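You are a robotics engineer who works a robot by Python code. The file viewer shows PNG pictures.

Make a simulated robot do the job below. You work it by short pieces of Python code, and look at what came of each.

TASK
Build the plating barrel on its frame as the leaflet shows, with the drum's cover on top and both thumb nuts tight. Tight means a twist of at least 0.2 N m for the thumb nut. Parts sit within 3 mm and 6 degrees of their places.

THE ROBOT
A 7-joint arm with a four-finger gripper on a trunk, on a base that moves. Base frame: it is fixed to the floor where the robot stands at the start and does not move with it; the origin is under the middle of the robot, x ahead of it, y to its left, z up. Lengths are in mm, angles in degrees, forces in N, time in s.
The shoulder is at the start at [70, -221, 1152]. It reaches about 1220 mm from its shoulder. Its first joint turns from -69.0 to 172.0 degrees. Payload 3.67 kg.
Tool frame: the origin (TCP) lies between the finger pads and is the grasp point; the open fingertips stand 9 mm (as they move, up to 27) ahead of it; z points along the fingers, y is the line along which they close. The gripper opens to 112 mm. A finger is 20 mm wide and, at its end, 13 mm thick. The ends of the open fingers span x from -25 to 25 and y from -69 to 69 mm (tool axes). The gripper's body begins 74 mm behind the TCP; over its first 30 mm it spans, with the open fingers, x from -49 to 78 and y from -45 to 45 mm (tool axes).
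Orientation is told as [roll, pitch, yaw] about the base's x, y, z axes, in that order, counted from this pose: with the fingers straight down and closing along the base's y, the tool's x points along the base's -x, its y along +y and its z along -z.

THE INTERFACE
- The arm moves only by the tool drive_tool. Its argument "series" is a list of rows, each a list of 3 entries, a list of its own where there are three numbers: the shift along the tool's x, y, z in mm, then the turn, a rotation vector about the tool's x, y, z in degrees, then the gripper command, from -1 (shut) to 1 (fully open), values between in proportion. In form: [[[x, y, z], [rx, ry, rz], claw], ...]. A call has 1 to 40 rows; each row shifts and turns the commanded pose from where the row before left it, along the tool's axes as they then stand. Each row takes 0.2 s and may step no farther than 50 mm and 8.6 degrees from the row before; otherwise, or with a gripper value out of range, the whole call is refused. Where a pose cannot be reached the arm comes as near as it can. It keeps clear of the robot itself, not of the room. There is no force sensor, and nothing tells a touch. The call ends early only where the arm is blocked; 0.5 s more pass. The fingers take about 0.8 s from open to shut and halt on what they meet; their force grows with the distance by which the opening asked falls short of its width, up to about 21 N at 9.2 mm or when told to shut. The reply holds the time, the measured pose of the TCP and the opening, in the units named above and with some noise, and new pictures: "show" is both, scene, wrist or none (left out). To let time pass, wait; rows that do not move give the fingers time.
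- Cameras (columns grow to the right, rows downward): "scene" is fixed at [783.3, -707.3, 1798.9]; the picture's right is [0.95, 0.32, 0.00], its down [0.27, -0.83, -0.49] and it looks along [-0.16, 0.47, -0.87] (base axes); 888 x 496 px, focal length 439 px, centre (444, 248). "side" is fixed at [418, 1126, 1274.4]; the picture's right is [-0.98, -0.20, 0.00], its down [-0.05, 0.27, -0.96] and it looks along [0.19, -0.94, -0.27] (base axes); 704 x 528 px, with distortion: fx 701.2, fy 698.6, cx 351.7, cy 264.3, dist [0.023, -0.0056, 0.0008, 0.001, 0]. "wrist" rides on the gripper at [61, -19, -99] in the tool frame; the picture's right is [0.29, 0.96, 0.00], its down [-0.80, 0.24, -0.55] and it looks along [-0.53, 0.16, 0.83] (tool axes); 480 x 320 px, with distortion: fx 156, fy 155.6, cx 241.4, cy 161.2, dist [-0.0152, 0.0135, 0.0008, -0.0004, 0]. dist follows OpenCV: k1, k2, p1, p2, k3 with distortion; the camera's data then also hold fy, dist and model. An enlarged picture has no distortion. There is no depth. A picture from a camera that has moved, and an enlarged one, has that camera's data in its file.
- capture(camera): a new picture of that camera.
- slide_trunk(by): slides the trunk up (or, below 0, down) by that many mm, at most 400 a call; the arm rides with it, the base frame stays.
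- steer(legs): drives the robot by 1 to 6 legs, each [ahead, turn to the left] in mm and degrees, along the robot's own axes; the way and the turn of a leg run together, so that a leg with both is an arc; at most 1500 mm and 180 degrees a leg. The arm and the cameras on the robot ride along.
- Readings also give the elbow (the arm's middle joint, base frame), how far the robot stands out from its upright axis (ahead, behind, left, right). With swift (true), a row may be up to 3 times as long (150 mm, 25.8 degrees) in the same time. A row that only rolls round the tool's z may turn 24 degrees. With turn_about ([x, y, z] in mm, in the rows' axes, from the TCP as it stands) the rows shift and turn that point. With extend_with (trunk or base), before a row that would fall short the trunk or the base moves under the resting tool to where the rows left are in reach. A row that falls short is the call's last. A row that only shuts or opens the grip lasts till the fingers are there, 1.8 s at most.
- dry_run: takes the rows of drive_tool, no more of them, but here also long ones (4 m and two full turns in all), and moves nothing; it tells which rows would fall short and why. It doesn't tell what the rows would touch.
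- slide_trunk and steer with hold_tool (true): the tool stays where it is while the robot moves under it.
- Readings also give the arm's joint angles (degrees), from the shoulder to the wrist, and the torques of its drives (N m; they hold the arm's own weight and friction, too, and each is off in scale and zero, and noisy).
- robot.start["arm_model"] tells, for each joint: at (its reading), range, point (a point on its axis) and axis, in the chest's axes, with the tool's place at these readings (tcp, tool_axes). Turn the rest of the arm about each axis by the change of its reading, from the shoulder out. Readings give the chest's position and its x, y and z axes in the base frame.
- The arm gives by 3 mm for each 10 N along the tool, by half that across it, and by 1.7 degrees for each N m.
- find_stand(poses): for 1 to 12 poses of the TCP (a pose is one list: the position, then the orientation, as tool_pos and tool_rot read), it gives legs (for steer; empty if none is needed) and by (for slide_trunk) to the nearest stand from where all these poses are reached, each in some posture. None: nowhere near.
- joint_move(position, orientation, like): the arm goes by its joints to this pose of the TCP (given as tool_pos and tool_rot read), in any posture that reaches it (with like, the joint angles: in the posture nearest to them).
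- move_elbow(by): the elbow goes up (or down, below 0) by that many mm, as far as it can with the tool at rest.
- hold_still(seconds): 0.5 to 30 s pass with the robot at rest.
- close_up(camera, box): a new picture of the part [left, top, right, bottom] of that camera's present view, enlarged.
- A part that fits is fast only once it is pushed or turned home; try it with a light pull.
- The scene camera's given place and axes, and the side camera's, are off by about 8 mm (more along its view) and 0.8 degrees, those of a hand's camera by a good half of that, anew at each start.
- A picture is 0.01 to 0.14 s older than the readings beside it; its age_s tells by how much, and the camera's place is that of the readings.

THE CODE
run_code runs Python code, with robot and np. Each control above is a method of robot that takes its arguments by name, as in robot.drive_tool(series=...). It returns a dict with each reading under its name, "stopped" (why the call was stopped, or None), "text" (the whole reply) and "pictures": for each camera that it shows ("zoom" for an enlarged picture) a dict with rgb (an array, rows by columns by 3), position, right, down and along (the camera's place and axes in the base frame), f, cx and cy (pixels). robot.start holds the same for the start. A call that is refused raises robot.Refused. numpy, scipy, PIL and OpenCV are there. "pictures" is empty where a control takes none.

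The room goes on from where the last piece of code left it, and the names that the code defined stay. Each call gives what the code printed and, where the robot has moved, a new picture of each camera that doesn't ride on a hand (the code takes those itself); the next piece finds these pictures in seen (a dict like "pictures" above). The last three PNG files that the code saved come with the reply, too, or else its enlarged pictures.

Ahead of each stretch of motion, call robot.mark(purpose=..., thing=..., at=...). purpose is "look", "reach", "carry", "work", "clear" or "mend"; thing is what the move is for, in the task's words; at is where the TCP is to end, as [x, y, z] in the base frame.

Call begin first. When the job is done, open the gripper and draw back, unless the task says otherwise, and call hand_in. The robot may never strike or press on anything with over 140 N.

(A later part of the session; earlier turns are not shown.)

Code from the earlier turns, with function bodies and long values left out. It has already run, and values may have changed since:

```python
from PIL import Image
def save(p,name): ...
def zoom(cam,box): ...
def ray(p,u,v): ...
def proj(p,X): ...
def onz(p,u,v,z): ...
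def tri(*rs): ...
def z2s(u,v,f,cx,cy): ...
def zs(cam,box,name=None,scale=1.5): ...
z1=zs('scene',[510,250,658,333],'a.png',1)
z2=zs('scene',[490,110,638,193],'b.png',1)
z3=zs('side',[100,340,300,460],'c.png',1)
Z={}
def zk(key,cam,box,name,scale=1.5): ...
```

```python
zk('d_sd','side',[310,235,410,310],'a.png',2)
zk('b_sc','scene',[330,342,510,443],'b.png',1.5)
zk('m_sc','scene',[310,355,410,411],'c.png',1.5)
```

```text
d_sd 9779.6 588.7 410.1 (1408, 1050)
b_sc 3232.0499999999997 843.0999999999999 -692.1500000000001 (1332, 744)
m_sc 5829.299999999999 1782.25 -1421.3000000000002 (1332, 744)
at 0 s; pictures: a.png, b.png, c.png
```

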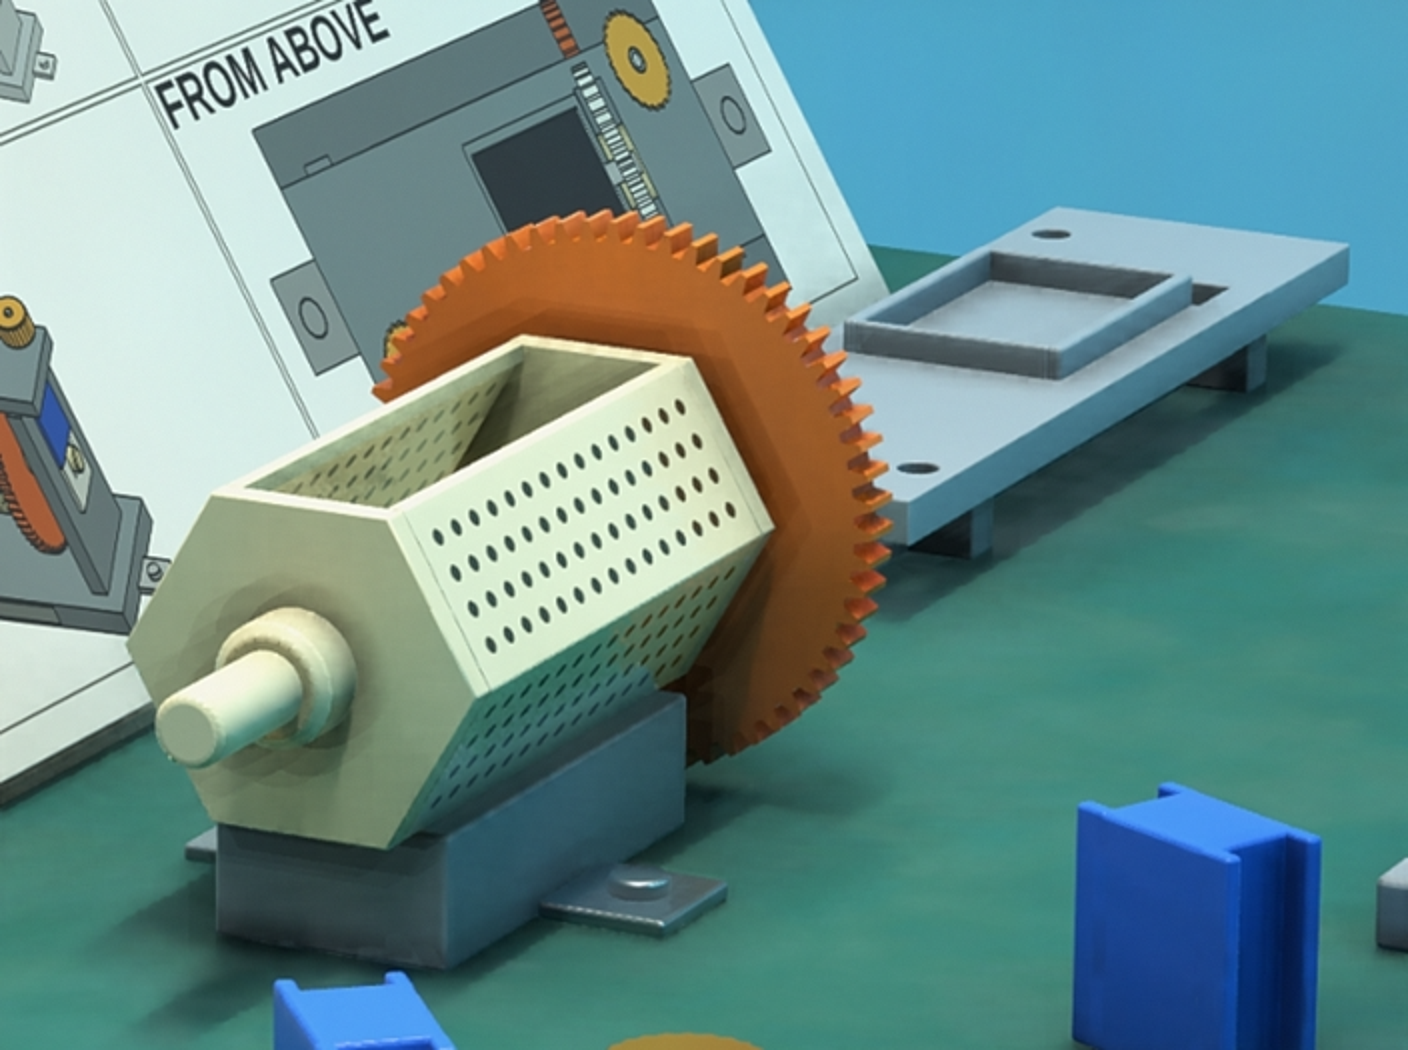

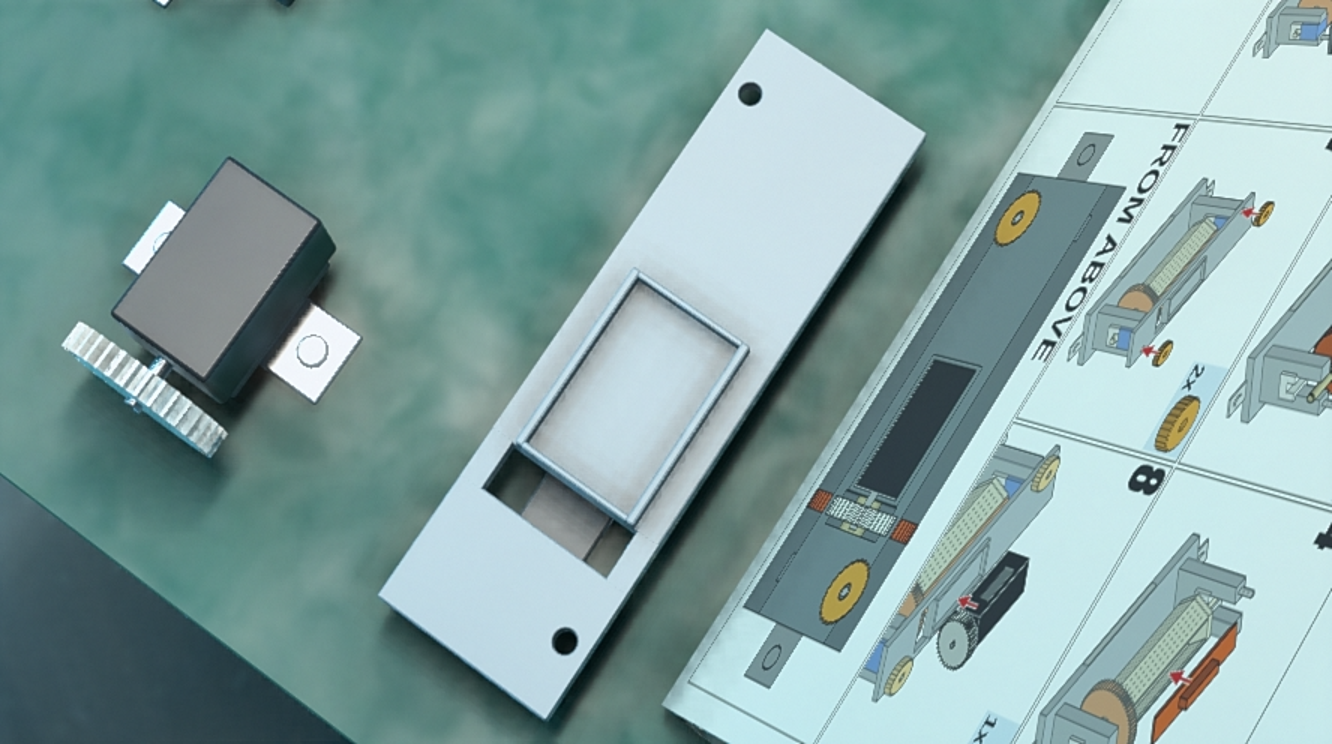

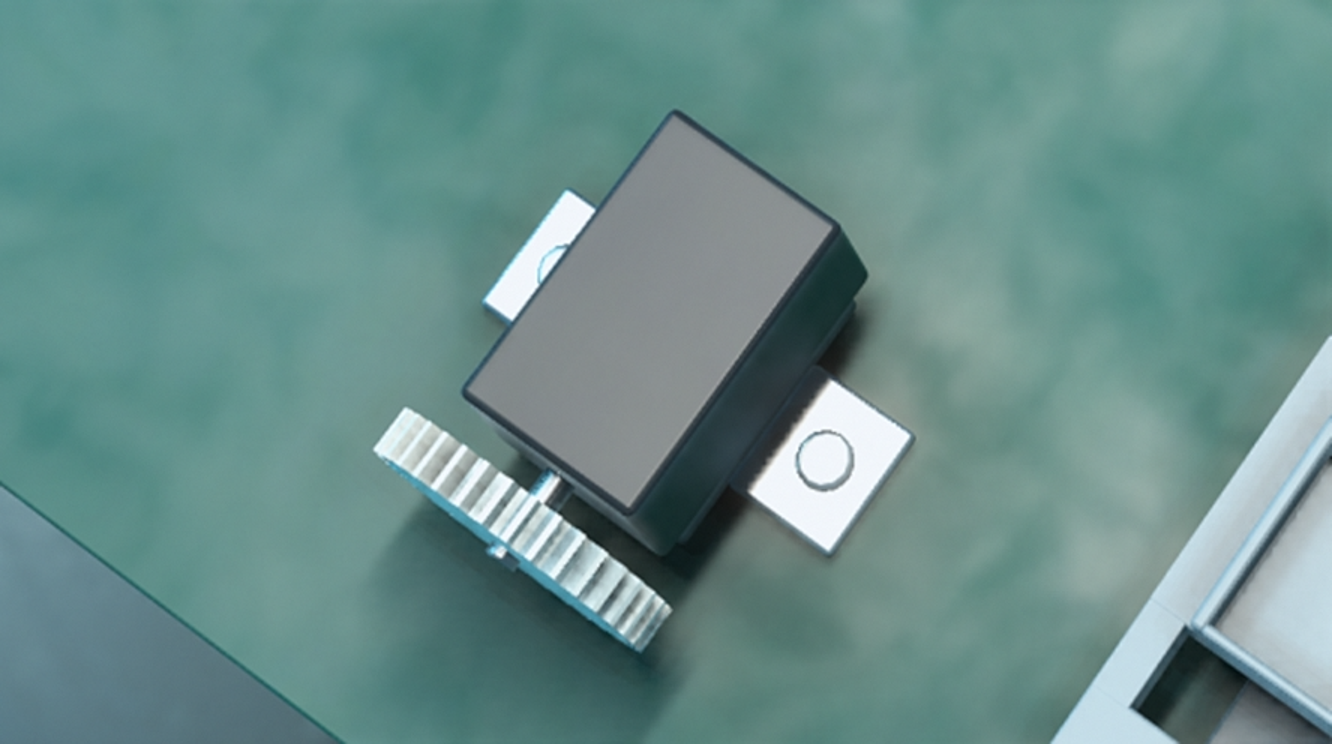

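```python
zk('w_sc','scene',[515,113,615,169],'a.png',1.5)
zk('w_sd','side',[120,360,260,465],'b.png',2)
zk('c_sc','scene',[480,160,570,210],'c.png',1.5)
```

```text
w_sc 5829.299999999999 -941.3000000000001 1793.8000000000002 (1332, 744)
w_sd 6996.2 2314.3 -954.9 (1408, 1050)
c_sc 6493.799999999999 -532.55 1304.65 (1332, 744)
at 0 s; pictures: a.png, b.png, c.png
```

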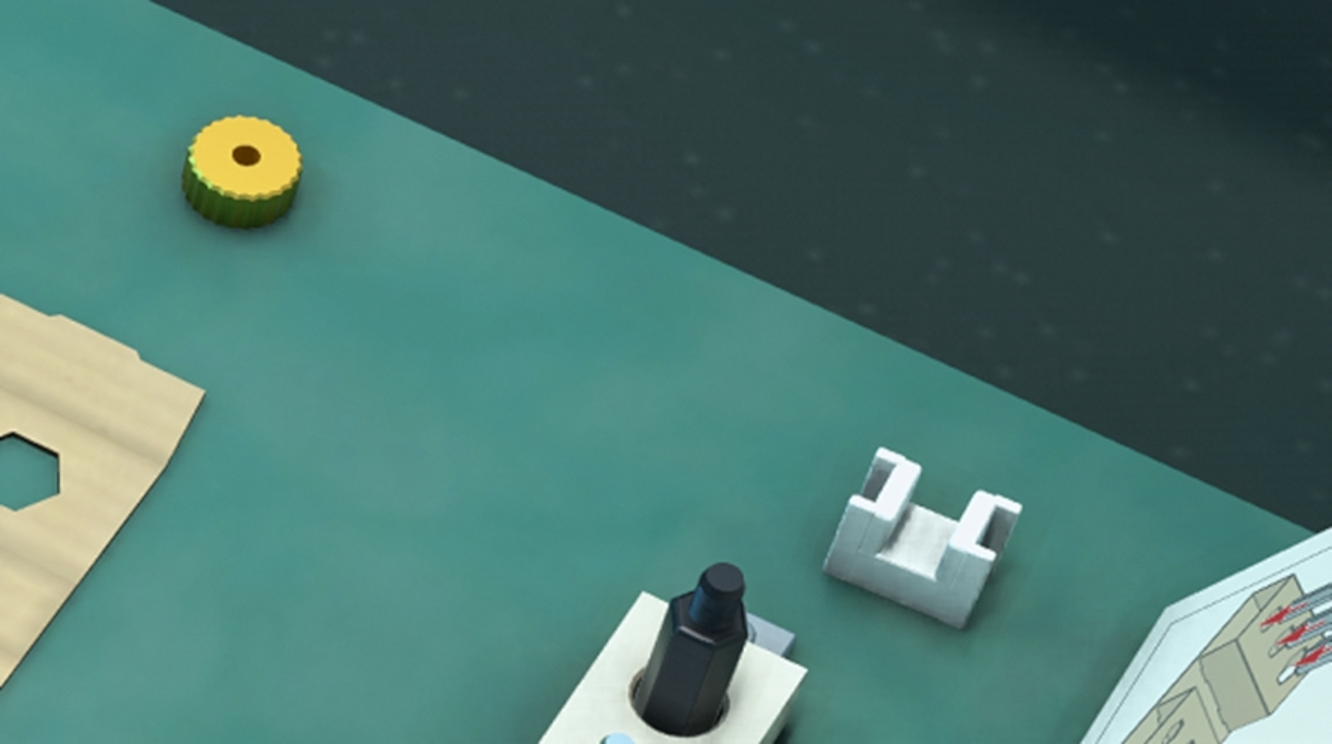

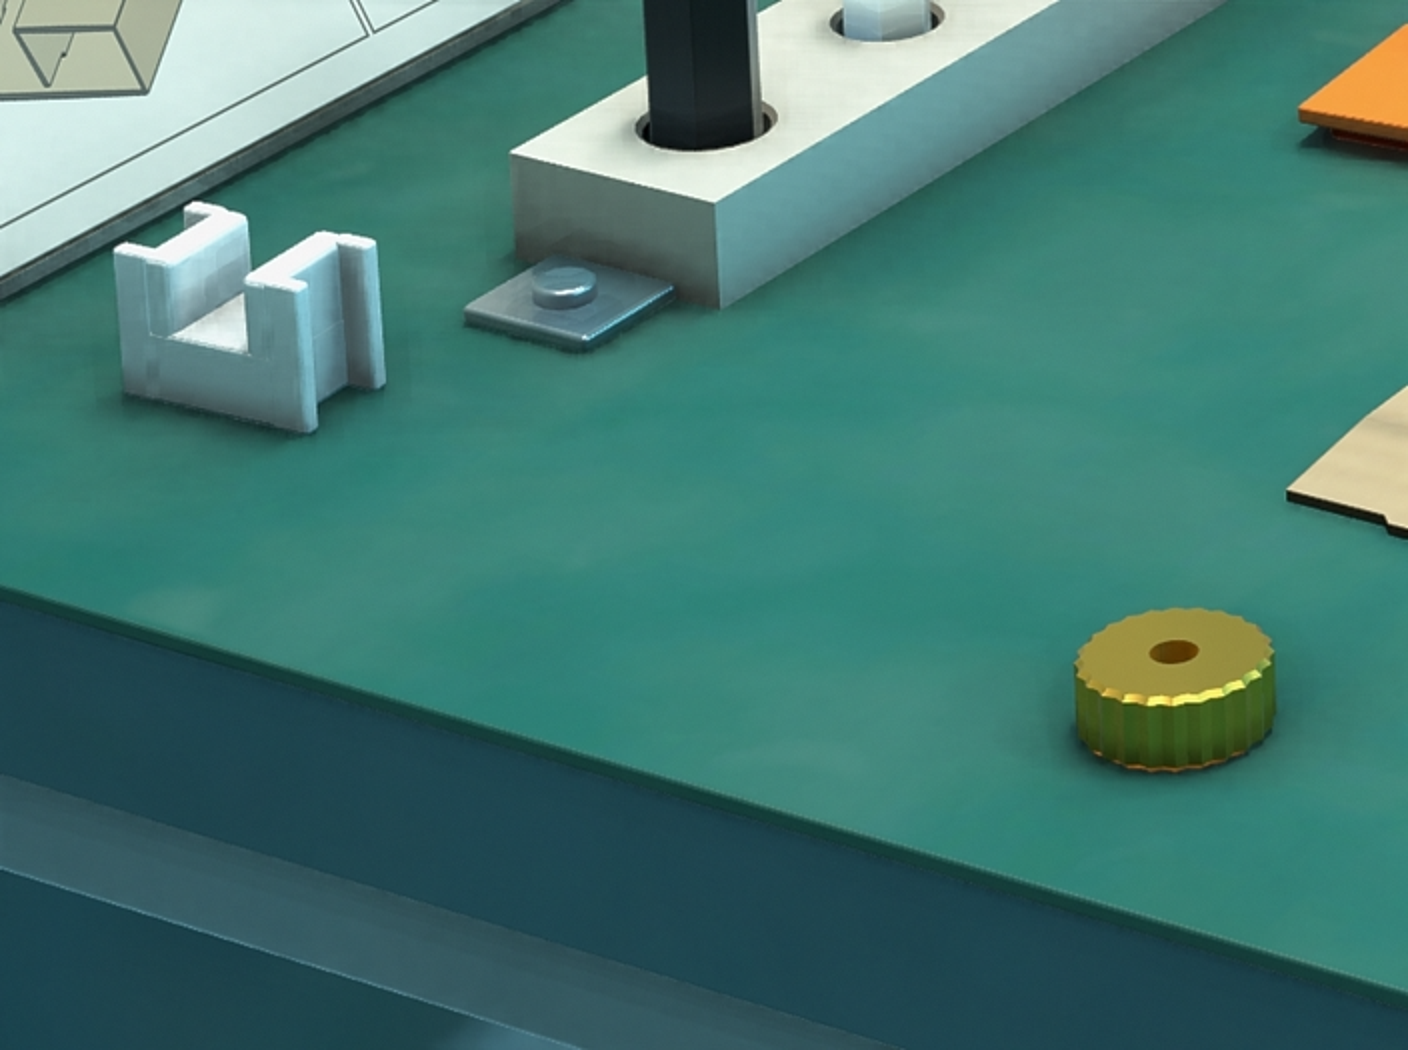

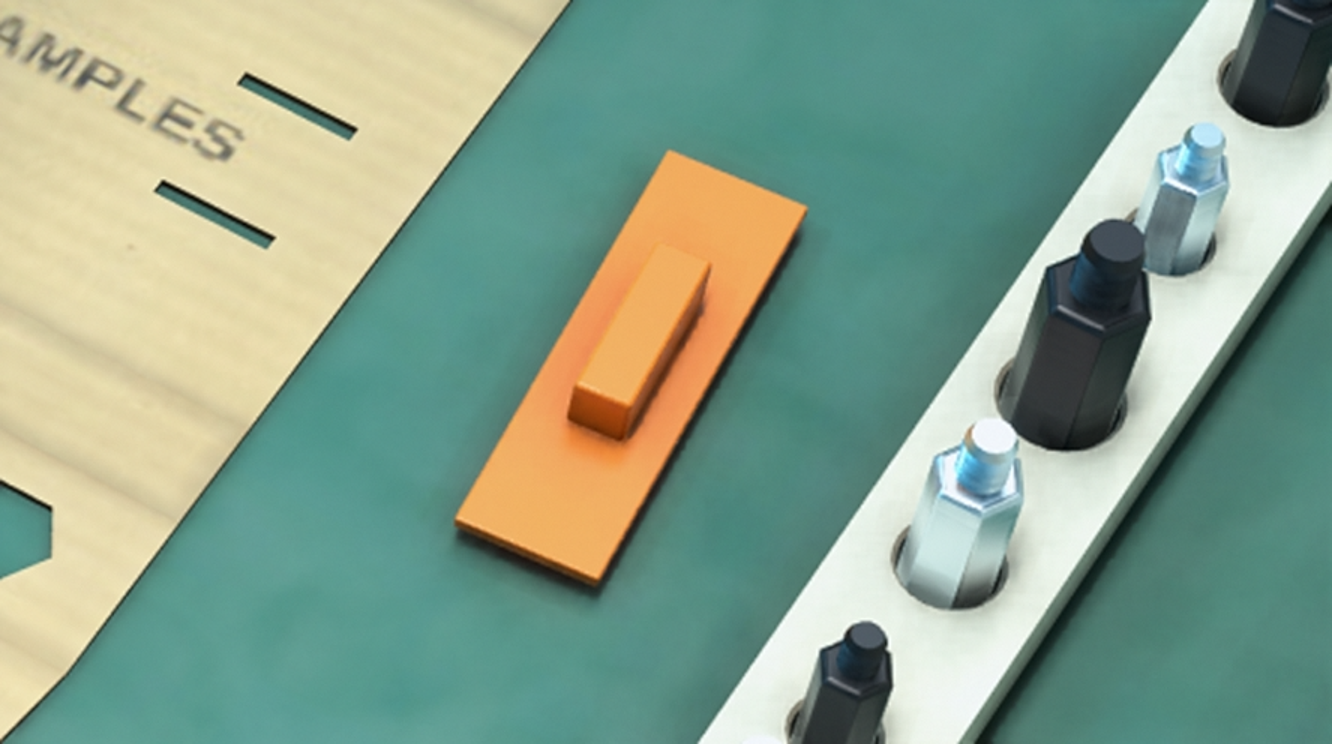

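```python
zk('c_sd','side',[225,325,325,400],'a.png',2)
zk('g_sd','side',[340,75,480,180],'b.png',2)
r=robot.capture(camera='wrist');w0=r['pictures']['wrist'];print({k:v for k,v in w0.items() if k!='rgb'});print(r['text'])
Image.fromarray(w0['rgb']).resize((1440,960),Image.BICUBIC).save('c.png')
```

```text
c_sd 9790.0 1774.9 -849.3 (1408, 1050)
g_sd 6990.8 124.3 1892.9 (1408, 1050)
{'position': array([ 453.6,  262.4, 1279.6]), 'right': array([-2.866e-01,  9.580e-01, -5.000e-04]), 'down': array([0.7973, 0.2388, 0.5542]), 'along': array([ 0.5311,  0.1585, -0.8323]), 'f': 156.0, 'cx': 241.4, 'cy': 161.2, 'fy': 155.6, 'dist': array([-0.0152,  0.0135,  0.0008, -0.0004,  0.    ]), 'model': 'radial', 'age_s': 0.048}
taken
at 0 s; pictures: a.png, b.png, c.png
```

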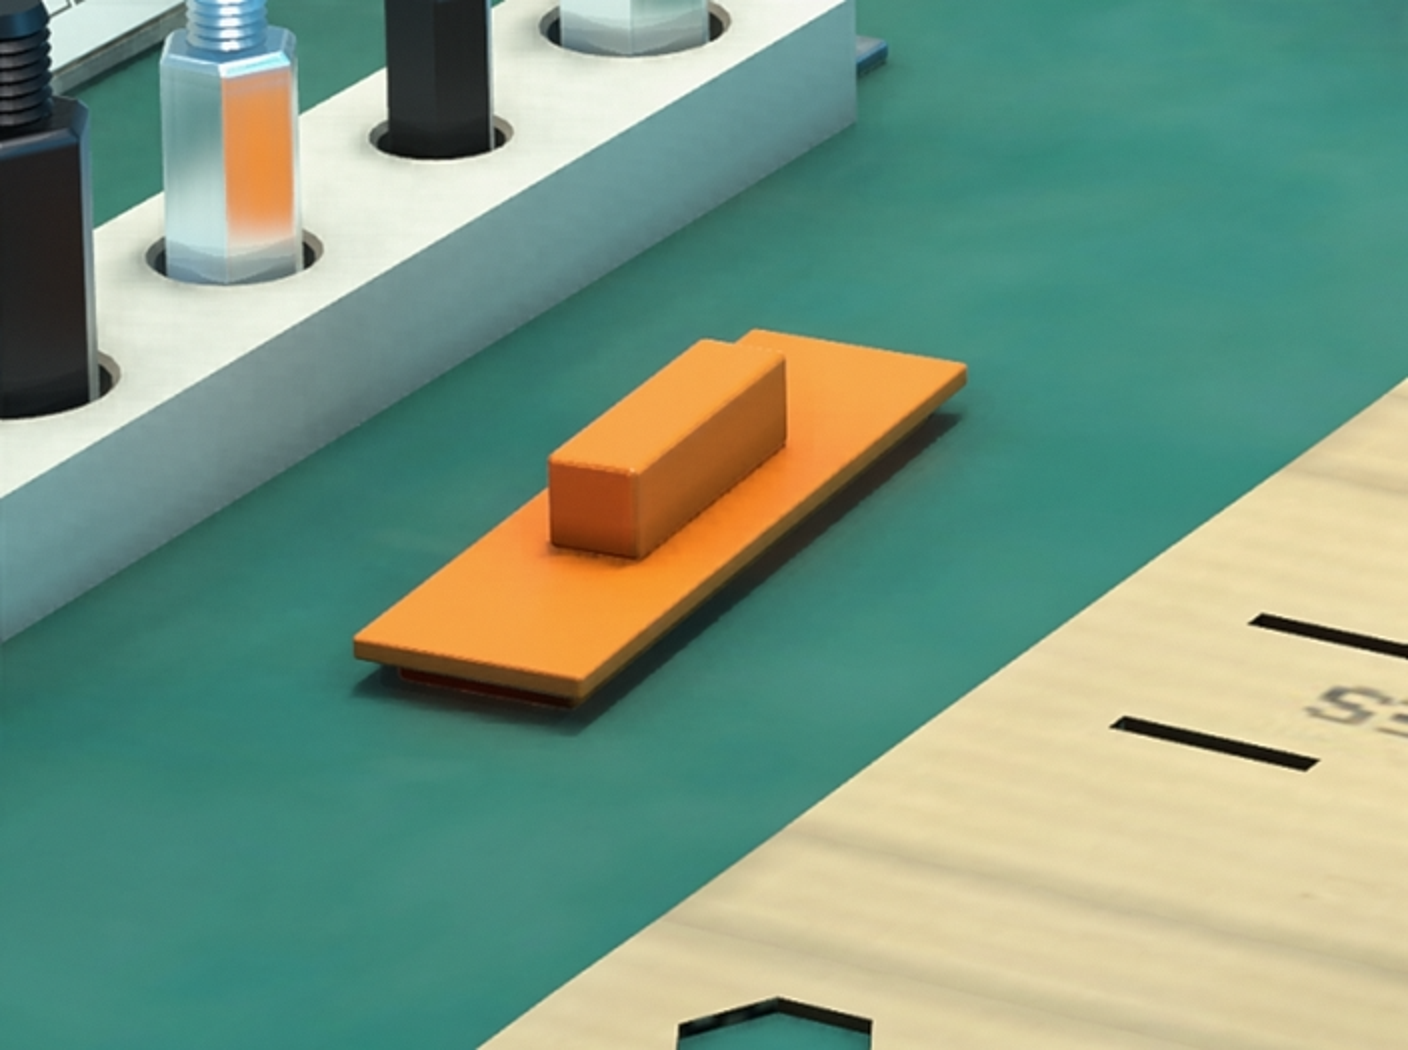

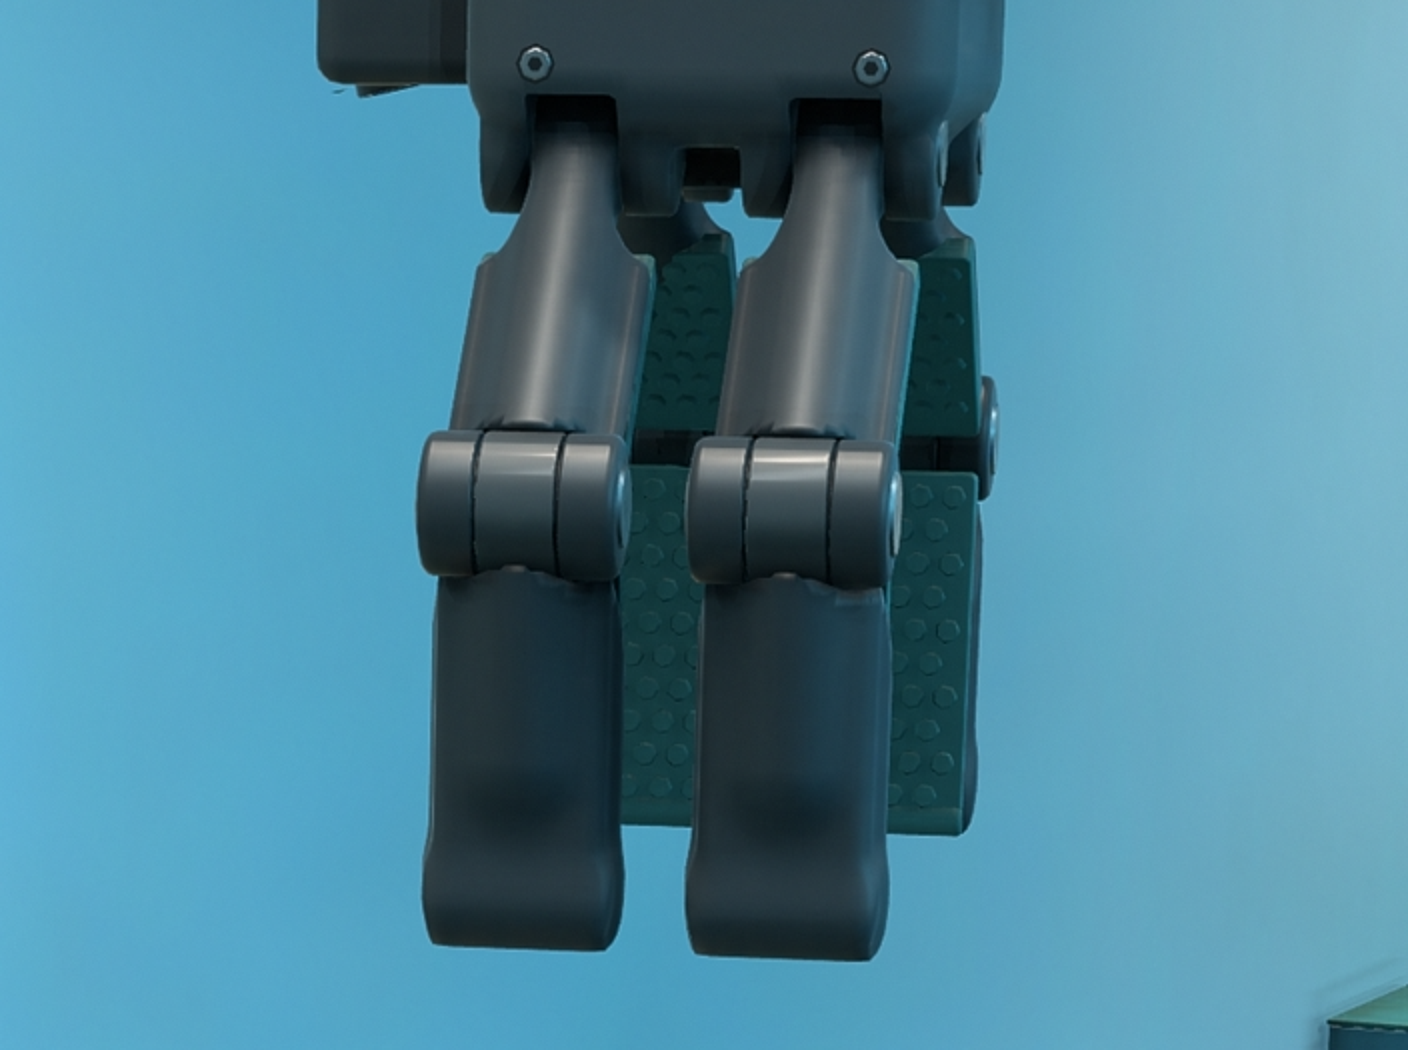

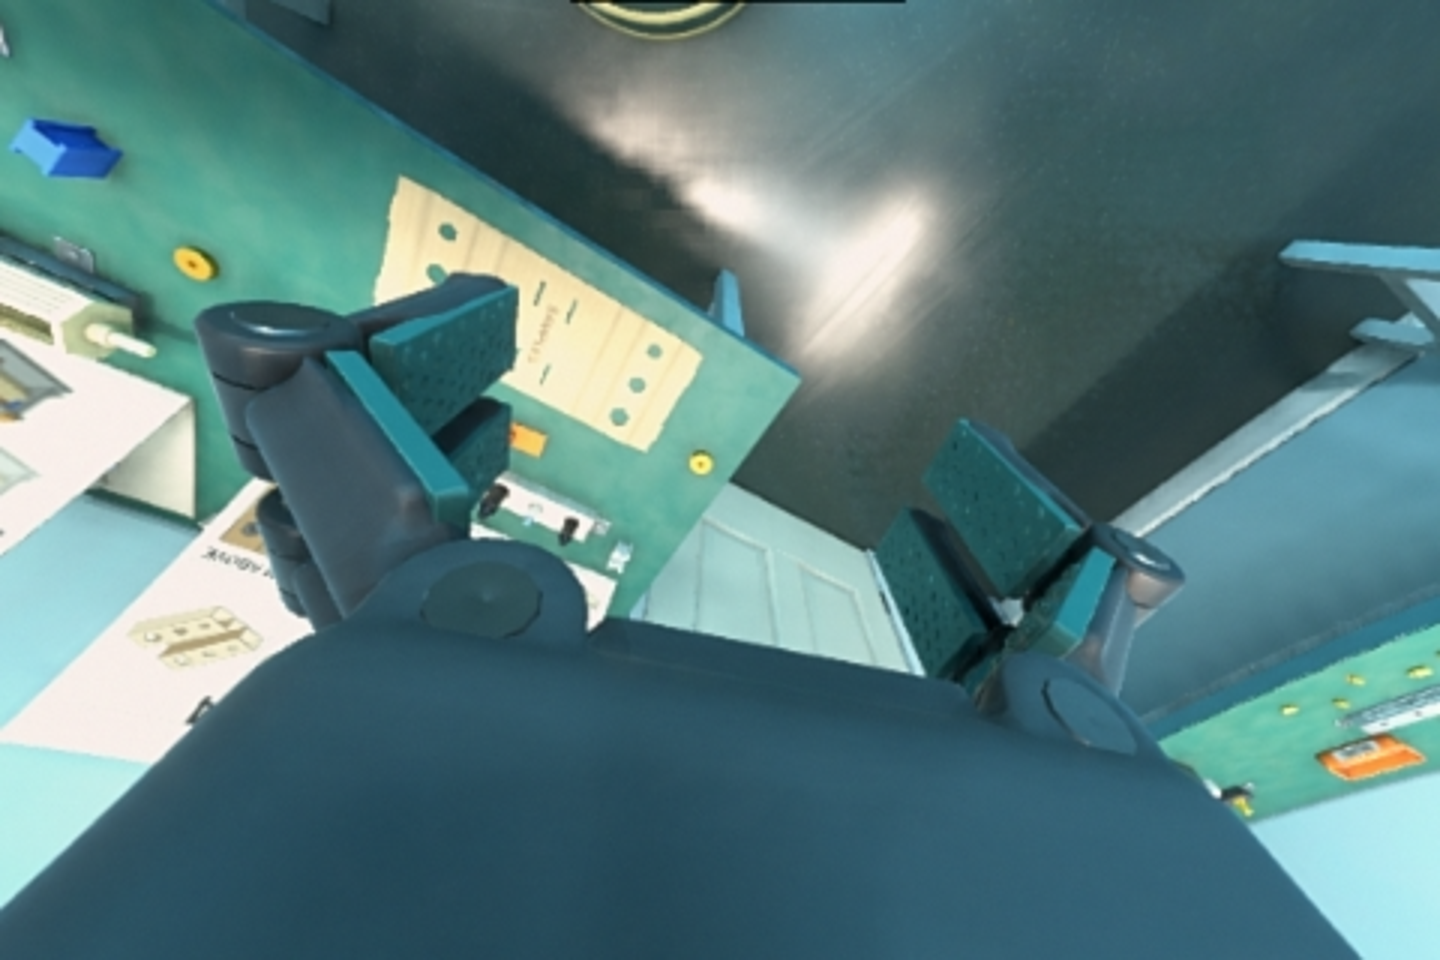

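```python
OBS=[]  # (point name, view key, u, v)
def ob(name,*a):
    for k,u,v in a: OBS.append((name,k,float(u),float(v)))
ob('studL',('fr_sc1',735,156),('fr_sd',692,291))
ob('studR',('fr_sc2',528,317),('fr_sd',739,92))
ob('postLf',('fr_sc1',915,307),('fr_sd',452,367))
ob('postRn',('fr_sc2',371,236),('fr_sd',954,216))
ob('baseLf',('fr_sc1',1078,484),('fr_sd',279,888))
ob('baseRn',('fr_sc2',321,418),('fr_sd',1064,676))
ob('nut1',('k_sc',703,458),('k_sd',546,502))
ob('nut2',('w_sc',246,155),('w_sd',1173,652))
ob('cov_nl',('c_sc',669,151),('c_sd',584,681))
ob('cov_fl',('c_sc',808,208),('c_sd',354,638))
ob('cov_fr',('c_sc',598,581),('c_sd',754,329))
ob('cov_nr',('c_sc',455,520),('c_sd',966,364))
ob('bholeL',('b_sc',750,93),('d_sd',917,467))
ob('bholeR',('b_sc',565,641),('d_sd',1051,234))
ob('br_nl',('b_sc',766,29),('d_sd',908,503))
ob('br_nr',('b_sc',379,597),('d_sd',1349,243))
ob('br_fr',('b_sc',546,718),('d_sd',1057,207))
ob('dr_nl',('d_sc',709,103),('d_sd',390,519))
ob('dr_fl',('d_sc',820,167),('d_sd',214,497))
ob('mo_nl',('m_sc',675,110),('fr_sd',608,367))
ob('mo_fl',('m_sc',838,227),('fr_sd',451,353))
ob('mo_fr',('m_sc',631,513),('fr_sd',540,295))
ob('rack_n',('w_sc',642,592),('w_sd',717,203))
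ob('rack_f',('w_sc',807,670),('w_sd',511,152))
np.set_printoptions(precision=2,suppress=True,linewidth=160)
names=list(dict.fromkeys(o[0] for o in OBS))
for n in names:
    X,e=tri(*[ray(Z[k],u,v) for nn,k,u,v in OBS if nn==n]);print(n,X,np.round(e,1))
for i in range(5):
    r=robot.capture(camera='wrist');w=r['pictures']['wrist'];print(r.keys(),w['position'],w['right']*100,w['along']*100)
```

```text
studL [ 502.8  -276.89  919.94] [2.8 2.8]
studR [ 504.81 -441.96  918.91] [3.5 3.5]
postLf [ 545.74 -288.99  900.57] [2.9 2.9]
postRn [ 461.99 -430.23  898.94] [3.4 3.4]
baseLf [ 572.21 -274.88  805.05] [3.7 3.7]
baseRn [ 436.01 -442.41  803.85] [4.2 4.2]
nut1 [ 659.27 -170.43  806.36] [3.3 3.3]
nut2 [731.96 325.49 811.14] [2.2 2.2]
cov_nl [748.86 148.15 804.95] [2.3 2.3]
cov_fl [777.94 142.79 805.19] [2.5 2.5]
cov_fr [760.3   43.61 804.33] [2.8 2.8]
cov_nr [731.46  48.87 804.27] [2.9 2.9]
bholeL [ 671.73 -450.19  815.11] [4. 4.]
bholeR [ 673.67 -614.84  813.65] [4.2 4.2]
br_nl [ 669.81 -429.55  814.75] [4. 4.]
br_nr [ 618.93 -620.75  813.41] [4. 4.]
br_fr [ 675.72 -635.37  813.5 ] [4.1 4.1]
dr_nl [ 714.26 -224.3   868.21] [3. 3.]
dr_fl [ 743.04 -231.96  867.68] [2.7 2.7]
mo_nl [ 534.21 -523.96  840.37] [3.7 3.7]
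mo_fl [ 567.3  -532.81  839.37] [4.1 4.1]
mo_fr [ 553.53 -584.94  839.6 ] [3.9 3.9]
rack_n [843.66 218.53 817.18] [2.4 2.4]
rack_f [881.96 208.07 817.28] [2.6 2.6]
dict_keys(['stopped', 'text', 'taken', 'pictures']) [ 453.6  262.4 1279.6] [-28.66  95.8   -0.05] [ 53.11  15.85 -83.23]
dict_keys(['stopped', 'text', 'taken', 'pictures']) [ 453.6  262.4 1279.6] [-28.66  95.8   -0.05] [ 53.11  15.85 -83.23]
dict_keys(['stopped', 'text', 'taken', 'pictures']) [ 453.6  262.4 1279.6] [-28.66  95.8   -0.05] [ 53.11  15.85 -83.23]
dict_keys(['stopped', 'text', 'taken', 'pictures']) [ 453.6  262.4 1279.6] [-28.66  95.8   -0.05] [ 53.11  15.85 -83.23]
dict_keys(['stopped', 'text', 'taken', 'pictures']) [ 453.6  262.4 1279.6] [-28.66  95.8   -0.05] [ 53.11  15.85 -83.23]
at 0 s; pictures: none, as the robot has not moved
```

```python
zk('w0a','wrist',[0,20,150,120],'a.png',2.5)
zk('w0b','wrist',[150,100,280,200],'b.png',2.5)
zk('w0c','wrist',[270,120,420,220],'c.png',2.5)
print({k:v for k,v in Z['w0a'].items() if k!='rgb'})
```

```text
w0a 1228.0 1876.0 1116.5 (1200, 800)
w0b 1239.75 811.0 490.5 (1200, 800)
w0c 1238.75 -221.0 330.75 (1200, 800)
{'position': array([ 453.6,  262.4, 1279.6]), 'right': array([-0.29,  0.96, -0.  ]), 'down': array([0.8 , 0.24, 0.55]), 'along': array([ 0.53,  0.16, -0.83]), 'f': 1228.0, 'cx': 1876.0, 'cy': 1116.5, 'age_s': 0.048, 'cam': 'wrist'}
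at 0 s; pictures: a.png, b.png, c.png
```

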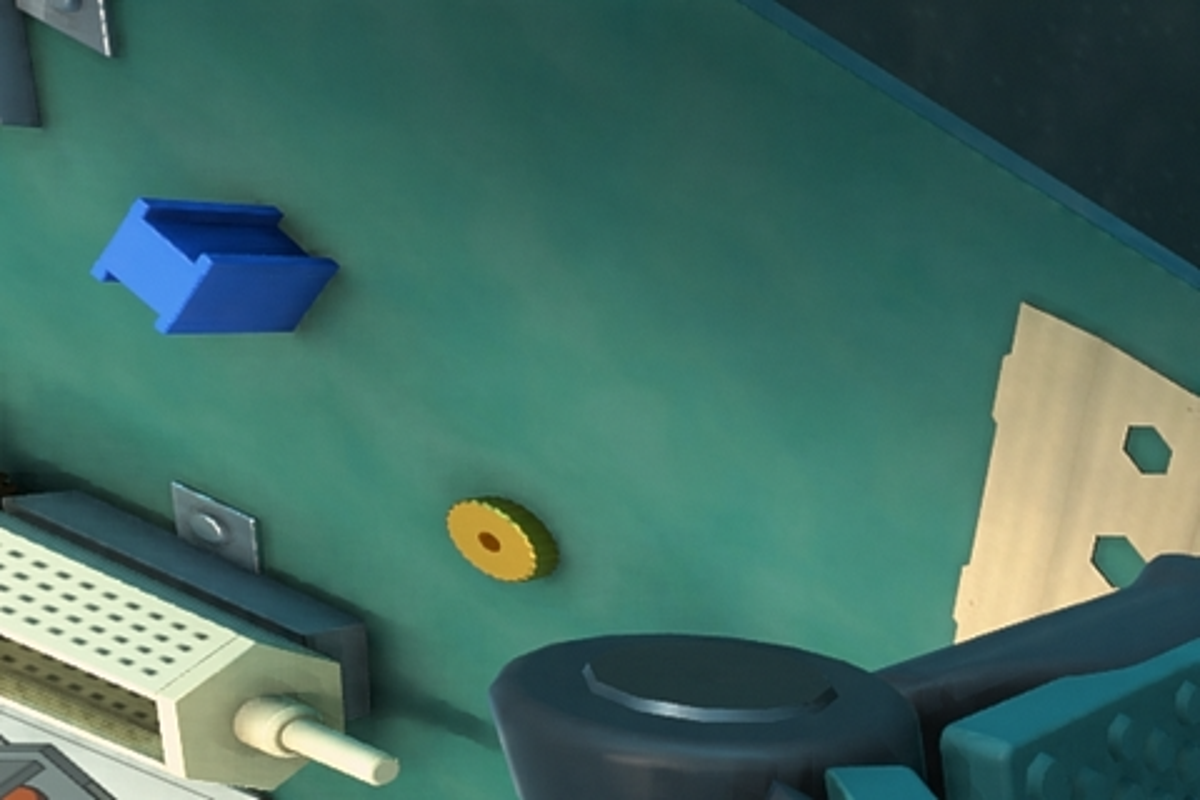

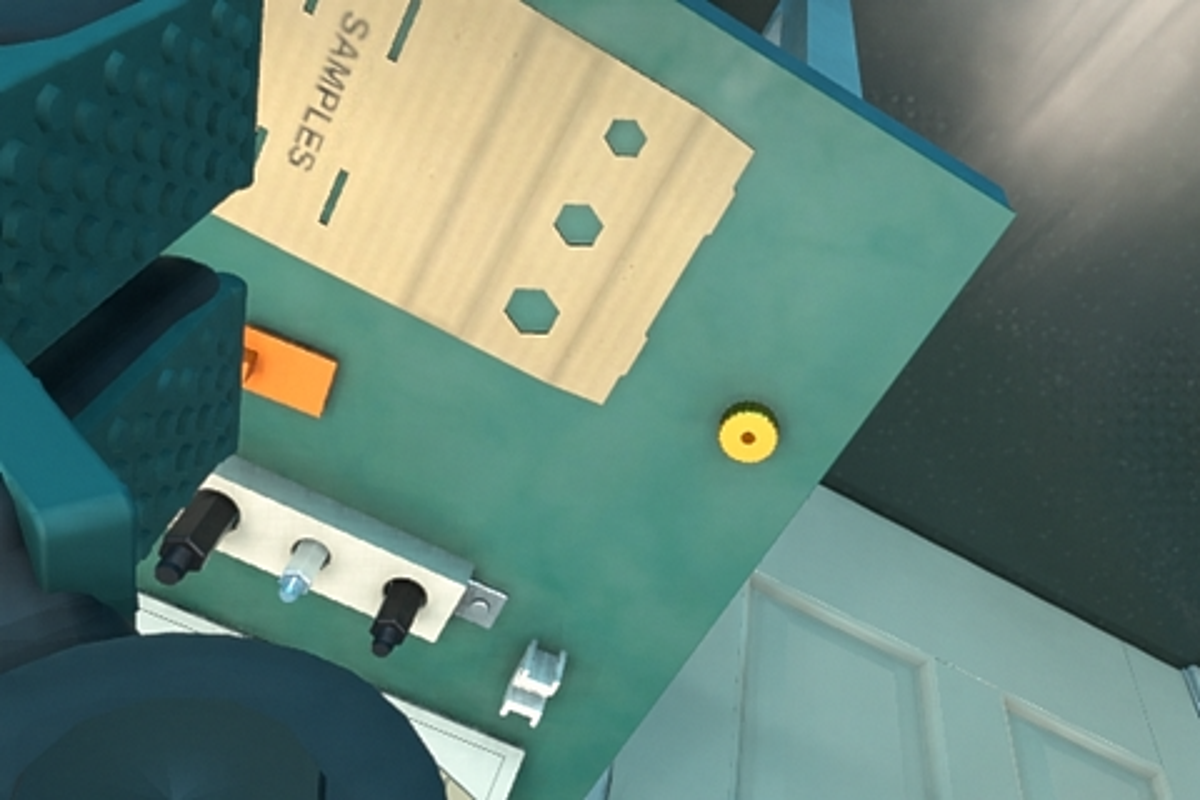

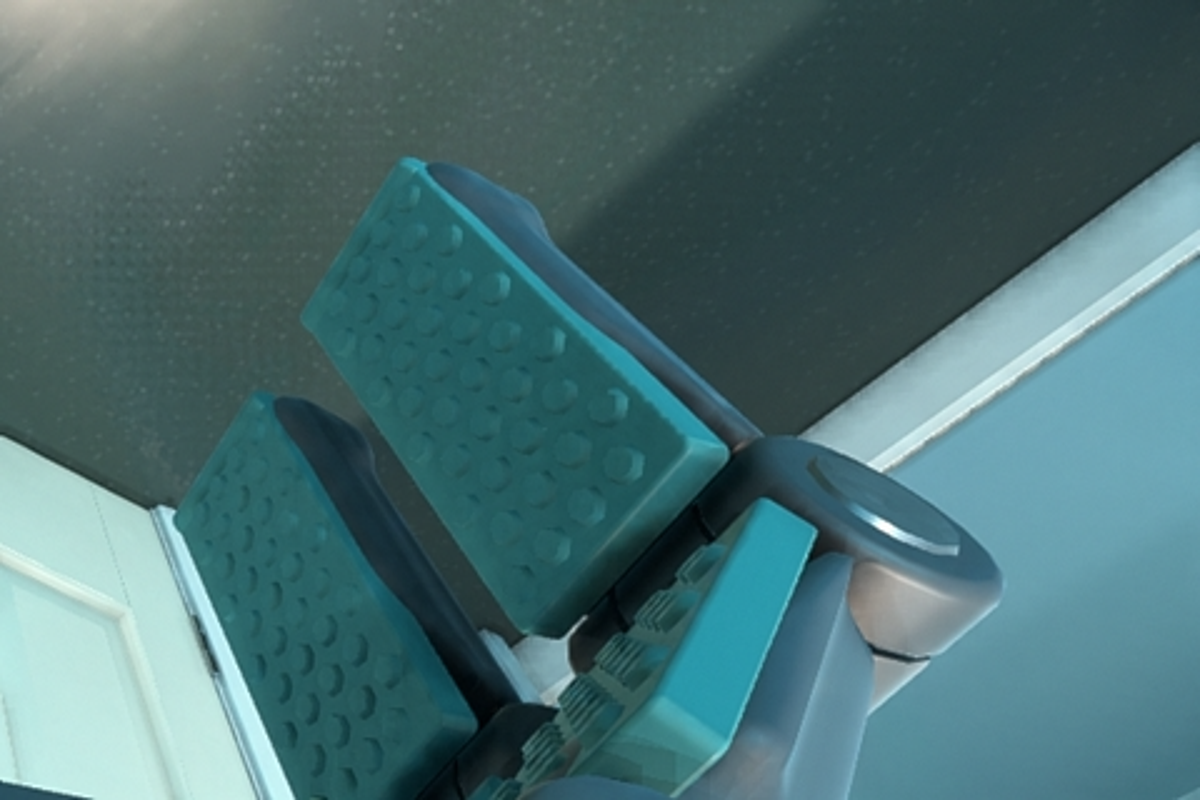

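```python
from scipy.spatial.transform import Rotation as Rot
from scipy.optimize import least_squares
R0=np.diag([-1.,1,-1])
def RT(rpy): return Rot.from_euler('xyz',rpy,degrees=True).as_matrix()@R0
def rpy_of(R): return Rot.from_matrix(R@R0.T).as_euler('xyz',degrees=True)
def camR(p):
    M=np.stack([p['right'],p['down'],p['along']],1).astype(float)
    U,_,Vt=np.linalg.svd(M);return U@Vt
Rt=RT(robot.start['tool_rot']);Pt=np.array(robot.start['tool_pos'])
print(Rt.T@(w0['position']-Pt));print(np.round(Rt.T@camR(w0),4).tolist())
ob('nut1',('w0a',489,542));ob('nut2',('w0b',748,438))
ob('dr_nl',('w0a',178,703));ob('dr_fl',('w0a',187,779))
ob('cov_nl',('w0b',337,362));ob('cov_fl',('w0b',321,418))
ob('rack_n',('w0b',471,581));ob('rack_f',('w0b',436,642))
ob('card_nr',('w0a',1023,302),('k_sd',324,922))
ob('card_fl',('w0b',603,404),('w_sc',205,391),('w_sd',1287,491))
ob('shaftL',('w0a',386,769),('d_sd',188,731))
ob('dscrew',('w0a',205,528),('d_sd',639,879))
ob('k1a',('w0a',141,199),('k_sc',209,463),('k_sd',1182,275))
ob('k1b',('w0a',203,256),('k_sc',290,423),('k_sd',1090,297))
ob('k1c',('w0a',163,333),('k_sc',379,555),('k_sd',938,245))
ob('k1d',('w0a',91,272),('k_sc',299,597),('k_sd',1031,223))
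zk('t_sd','side',[270,440,370,515],'a.png',1)
zk('t_sc','scene',[460,85,560,141],'b.png',1)
zk('t_sc2','scene',[250,340,350,396],'c.png',1)
```

```text
[  61.17  -17.73 -100.33]
[[0.2883, -0.7969, -0.5308], [0.9575, 0.2412, 0.158], [0.0021, -0.5538, 0.8326]]
t_sd 4926.8 574.5 -1236.7 (704, 525)
t_sc 3886.2 -140.6 1443.7 (888, 496)
t_sc2 3886.2 1719.4 -814.9 (888, 496)
at 0 s; pictures: a.png, b.png, c.png
```

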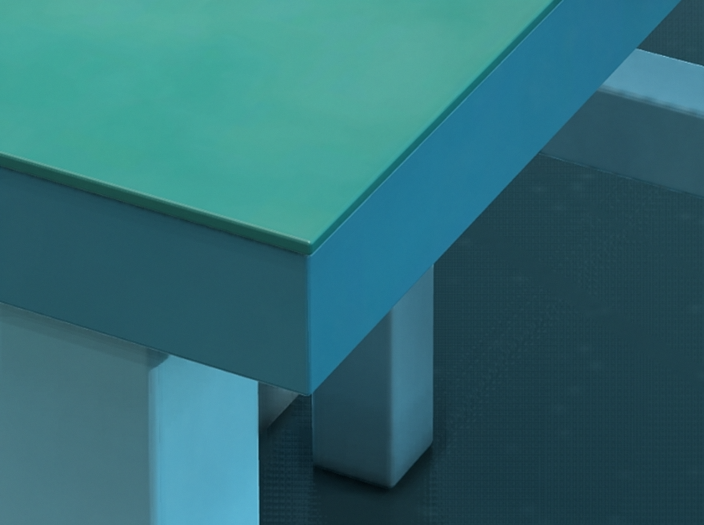

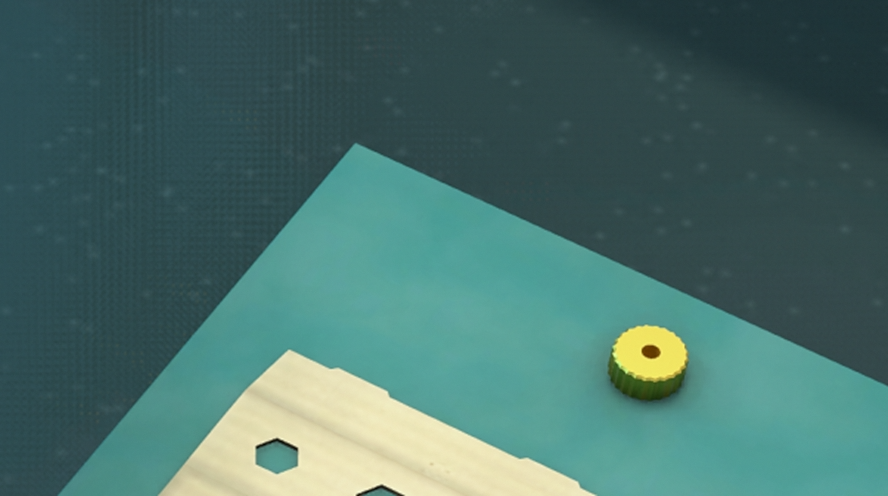

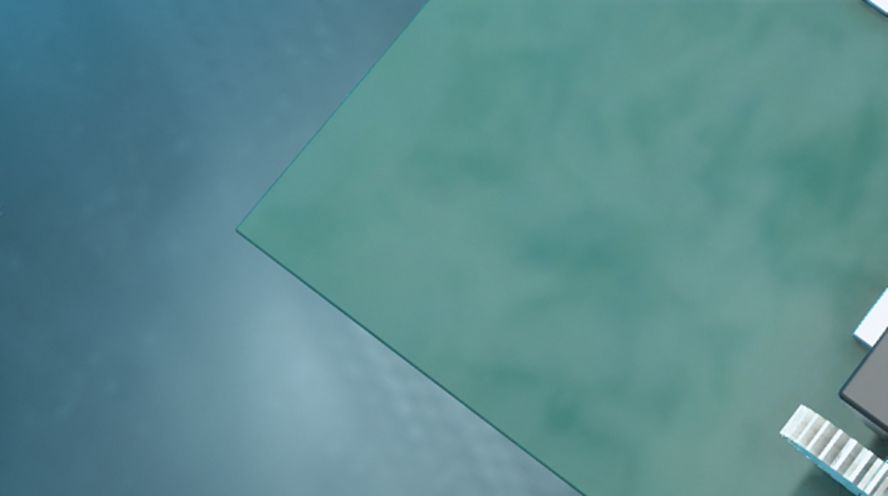

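```python
ob('tab_nl',('t_sd',310,245),('t_sc',356,144),('w0b',1015,212))
ob('tab_nr',('t_sc2',236,230))
ob('card_nl',('t_sc',289,350),('w0b',754,151))
MP=np.array([61.,-19,-99]); MR=Rt.T@camR(w0)
TOOLOBS=[] # (tool point, view key, u,v, sigma_mm)
TP={'g_sd':(Pt,Rt)}
for p,k,u,v in [((25,56,9),'w0c',403,159),((5,56,9),'w0c',302,320),((-5,56,9),'w0c',255,393),((-25,56,9),'w0c',174,521),
                ((5,-56,9),'w0b',251,186),((-5,-56,9),'w0b',245,281),((-25,-56,9),'w0b',239,452),
                ((25,-56,9),'g_sd',964,835),((-15,62,9),'g_sd',520,947),((15,62,9),'g_sd',785,957)]:
    TOOLOBS.append((np.array(p,float),k,u,v,0.7))
SAMEZ=[('studL','studR'),('postLf','postRn'),('baseLf','baseRn'),('nut1','nut2'),('tab_nl','tab_nr'),('cov_nl','cov_fl'),('cov_nl','cov_fr'),('cov_nl','cov_nr'),('bholeL','bholeR'),('bholeL','br_nl'),('bholeL','br_nr'),('bholeL','br_fr'),('card_nr','card_fl'),('card_nr','card_nl'),('mo_nl','mo_fl'),('mo_nl','mo_fr'),('rack_n','rack_f')]
CAL={'scene':np.zeros(6),'side':np.zeros(6),'wrist':np.zeros(6)}
PTS={}
def campose(p,cal=None):
    c=(cal or CAL)[p['cam']];R=camR(p)
    return np.array(p['position'],float)+R@c[:3],R@Rot.from_rotvec(np.radians(c[3:])).as_matrix()
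def cray(k,u,v,cal=None):
    p=Z[k] if isinstance(k,str) else k
    o,R=campose(p,cal);d=R@np.array([(u-p['cx'])/p['f'],(v-p['cy'])/p['f'],1]);return o,d/np.linalg.norm(d)
def cproj(k,X,cal=None):
    p=Z[k] if isinstance(k,str) else k
    o,R=campose(p,cal);Y=(np.atleast_2d(np.array(X,float))-o)@R
    return np.stack([p['cx']+p['f']*Y[:,0]/Y[:,2],p['cy']+p['f']*Y[:,1]/Y[:,2]],-1)
def cz(k,u,v,z):
    o,d=cray(k,u,v);return o+d*(z-o[2])/d[2]
def toolpose_of(k):
    p=Z[k]
    if p['cam']=='wrist':
        R=camR(p)@MR.T;return np.array(p['position'])-R@MP,R
    return TP[k]
def BA(verbose=True):
    names=list(dict.fromkeys(o[0] for o in OBS));idx={n:i for i,n in enumerate(names)}
    X0=[]
    for n in names:
        rs=[cray(k,u,v) for nn,k,u,v in OBS if nn==n]
        X0.append(PTS[n] if n in PTS else (tri(*rs)[0] if len(rs)>1 else rs[0][0]+rs[0][1]*(800-rs[0][0][2])/rs[0][1][2]))
    x0=np.concatenate([CAL['scene'],CAL['side'],CAL['wrist'],np.ravel(X0)])
    def res(x,det=False):
        cal={'scene':x[:6],'side':x[6:12],'wrist':x[12:18]};X=x[18:].reshape(-1,3);r=[];D=[]
        ps={k:campose(Z[k],cal) for k in set([o[1] for o in OBS]+[o[1] for o in TOOLOBS])}
        def e(k,P,u,v):
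            o,R=ps[k];Y=(P-o)@R;p=Z[k]
            return np.array([Y[0]-Y[2]*(u-p['cx'])/p['f'],Y[1]-Y[2]*(v-p['cy'])/p['f']])*Y[2]/np.linalg.norm(Y)
        for n,k,u,v in OBS:
            d=e(k,X[idx[n]],u,v);r+=list(d/(0.6 if Z[k]['cam']=='wrist' else 0.4));D.append((n,k,d))
        for p,k,u,v,s in TOOLOBS:
            P,R=toolpose_of(k);d=e(k,P+R@p,u,v);r+=list(d/s);D.append((str(p),k,d))
        for a,b in SAMEZ: r.append((X[idx[a],2]-X[idx[b],2])/0.25)
        r+=list(x[:3]/[6,6,10])+list(x[3:6]/0.6)+list(x[6:9]/[6,6,10])+list(x[9:12]/.6)+list(x[12:15]/3)+list(x[15:18]/.35)
        return D if det else np.array(r)
    s=least_squares(res,x0,loss='soft_l1',f_scale=2)
    x=s.x;CAL['scene']=x[:6];CAL['side']=x[6:12];CAL['wrist']=x[12:18]
    for n in names: PTS[n]=x[18:].reshape(-1,3)[idx[n]]
    cov=np.linalg.inv(s.jac.T@s.jac);sd=np.sqrt(np.diag(cov))
    print(CAL,'cost',s.cost,'sd',sd[:18])
    if verbose:
        for n in names: print(n,PTS[n],sd[18+3*idx[n]:21+3*idx[n]])
    for n,k,d in res(x,True):
        if np.linalg.norm(d)>0.8: print('  res',n,k,d)
BA()
```

```text
{'scene': array([  0.49, -22.19,   6.64,  -0.68,   0.18,  -0.26]), 'side': array([-2.22, -4.25, 13.05,  0.34,  0.23, -0.41]), 'wrist': array([-0.63,  3.86, -0.19, -0.01,  0.33,  0.1 ])} cost 413.92218220588427 sd [3.5  5.29 7.42 0.14 0.16 0.18 2.35 1.31 5.86 0.09 0.16 0.16 0.54 0.5  0.61 0.17 0.17 0.15]
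studL [ 504.41 -272.12  934.62] [1.82 4.45 2.07]
studR [ 506.31 -434.19  934.64] [2.24 5.52 2.08]
postLf [ 546.61 -283.95  915.28] [1.93 4.49 2.2 ]
postRn [ 464.25 -422.99  915.19] [2.21 5.47 2.21]
baseLf [ 572.72 -270.89  821.13] [2.07 4.37 2.85]
baseRn [ 438.66 -435.92  821.15] [2.35 5.55 2.85]
nut1 [ 658.42 -168.01  821.84] [2.14 3.64 2.84]
nut2 [730.21 319.56 821.96] [1.93 1.15 2.84]
cov_nl [746.62 145.26 817.73] [2.13 1.68 2.9 ]
cov_fl [775.32 140.46 817.79] [2.31 1.72 2.9 ]
cov_fr [757.82  42.88 817.74] [2.32 2.32 2.91]
cov_nr [729.45  47.89 817.71] [2.15 2.28 2.9 ]
bholeL [ 670.61 -442.84  831.76] [2.78 5.48 2.99]
bholeR [ 672.54 -604.97  831.75] [3.18 6.58 3.01]
br_nl [ 668.74 -422.54  831.72] [2.73 5.34 2.98]
br_nr [ 618.63 -610.87  831.73] [3.02 6.64 3.  ]
br_fr [ 674.54 -625.19  831.75] [3.24 6.72 3.01]
dr_nl [ 712.49 -219.83  882.73] [2.43 4.   2.54]
dr_fl [ 740.77 -227.45  882.39] [2.59 4.05 2.57]
mo_nl [ 535.19 -515.51  857.33] [2.57 6.03 2.73]
mo_fl [ 567.86 -524.13  857.18] [2.65 6.08 2.73]
mo_fr [ 554.23 -575.47  857.33] [2.75 6.43 2.73]
rack_n [839.55 215.76 828.98] [2.65 1.53 2.91]
rack_f [877.6  205.39 829.09] [2.9  1.61 2.91]
card_nr [655.56  -5.56 813.74] [1.97 3.7  2.92]
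card_fl [736.91 255.82 813.55] [2.   1.24 2.91]
shaftL [ 735.74 -191.2   857.75] [2.59 4.13 2.82]
dscrew [ 683.94 -265.71  815.38] [2.54 4.96 3.16]
k1a [ 574.69 -211.72  846.93] [1.9  3.97 2.67]
k1b [ 586.05 -199.24  847.16] [1.91 3.88 2.67]
k1c [ 610.86 -219.75  846.57] [2.03 4.02 2.69]
k1d [ 599.43 -232.8   846.66] [2.03 4.11 2.69]
tab_nl [606.55 395.63 810.3 ] [1.33 1.1  2.86]
tab_nr [ 346.76 -572.85  810.3 ] [2.96 6.55 2.87]
card_nl [611.08 288.72 813.7 ] [1.38 1.08 2.92]
  res rack_n w0b [-0.82  1.38]
  res rack_f w0b [-0.04 -0.94]
  res card_nr w0a [ -2.72 105.51]
  res card_nr k_sd [0.51 7.25]
  res k1b w0a [0.57 0.58]
at 0 s; pictures: none, as the robot has not moved
```

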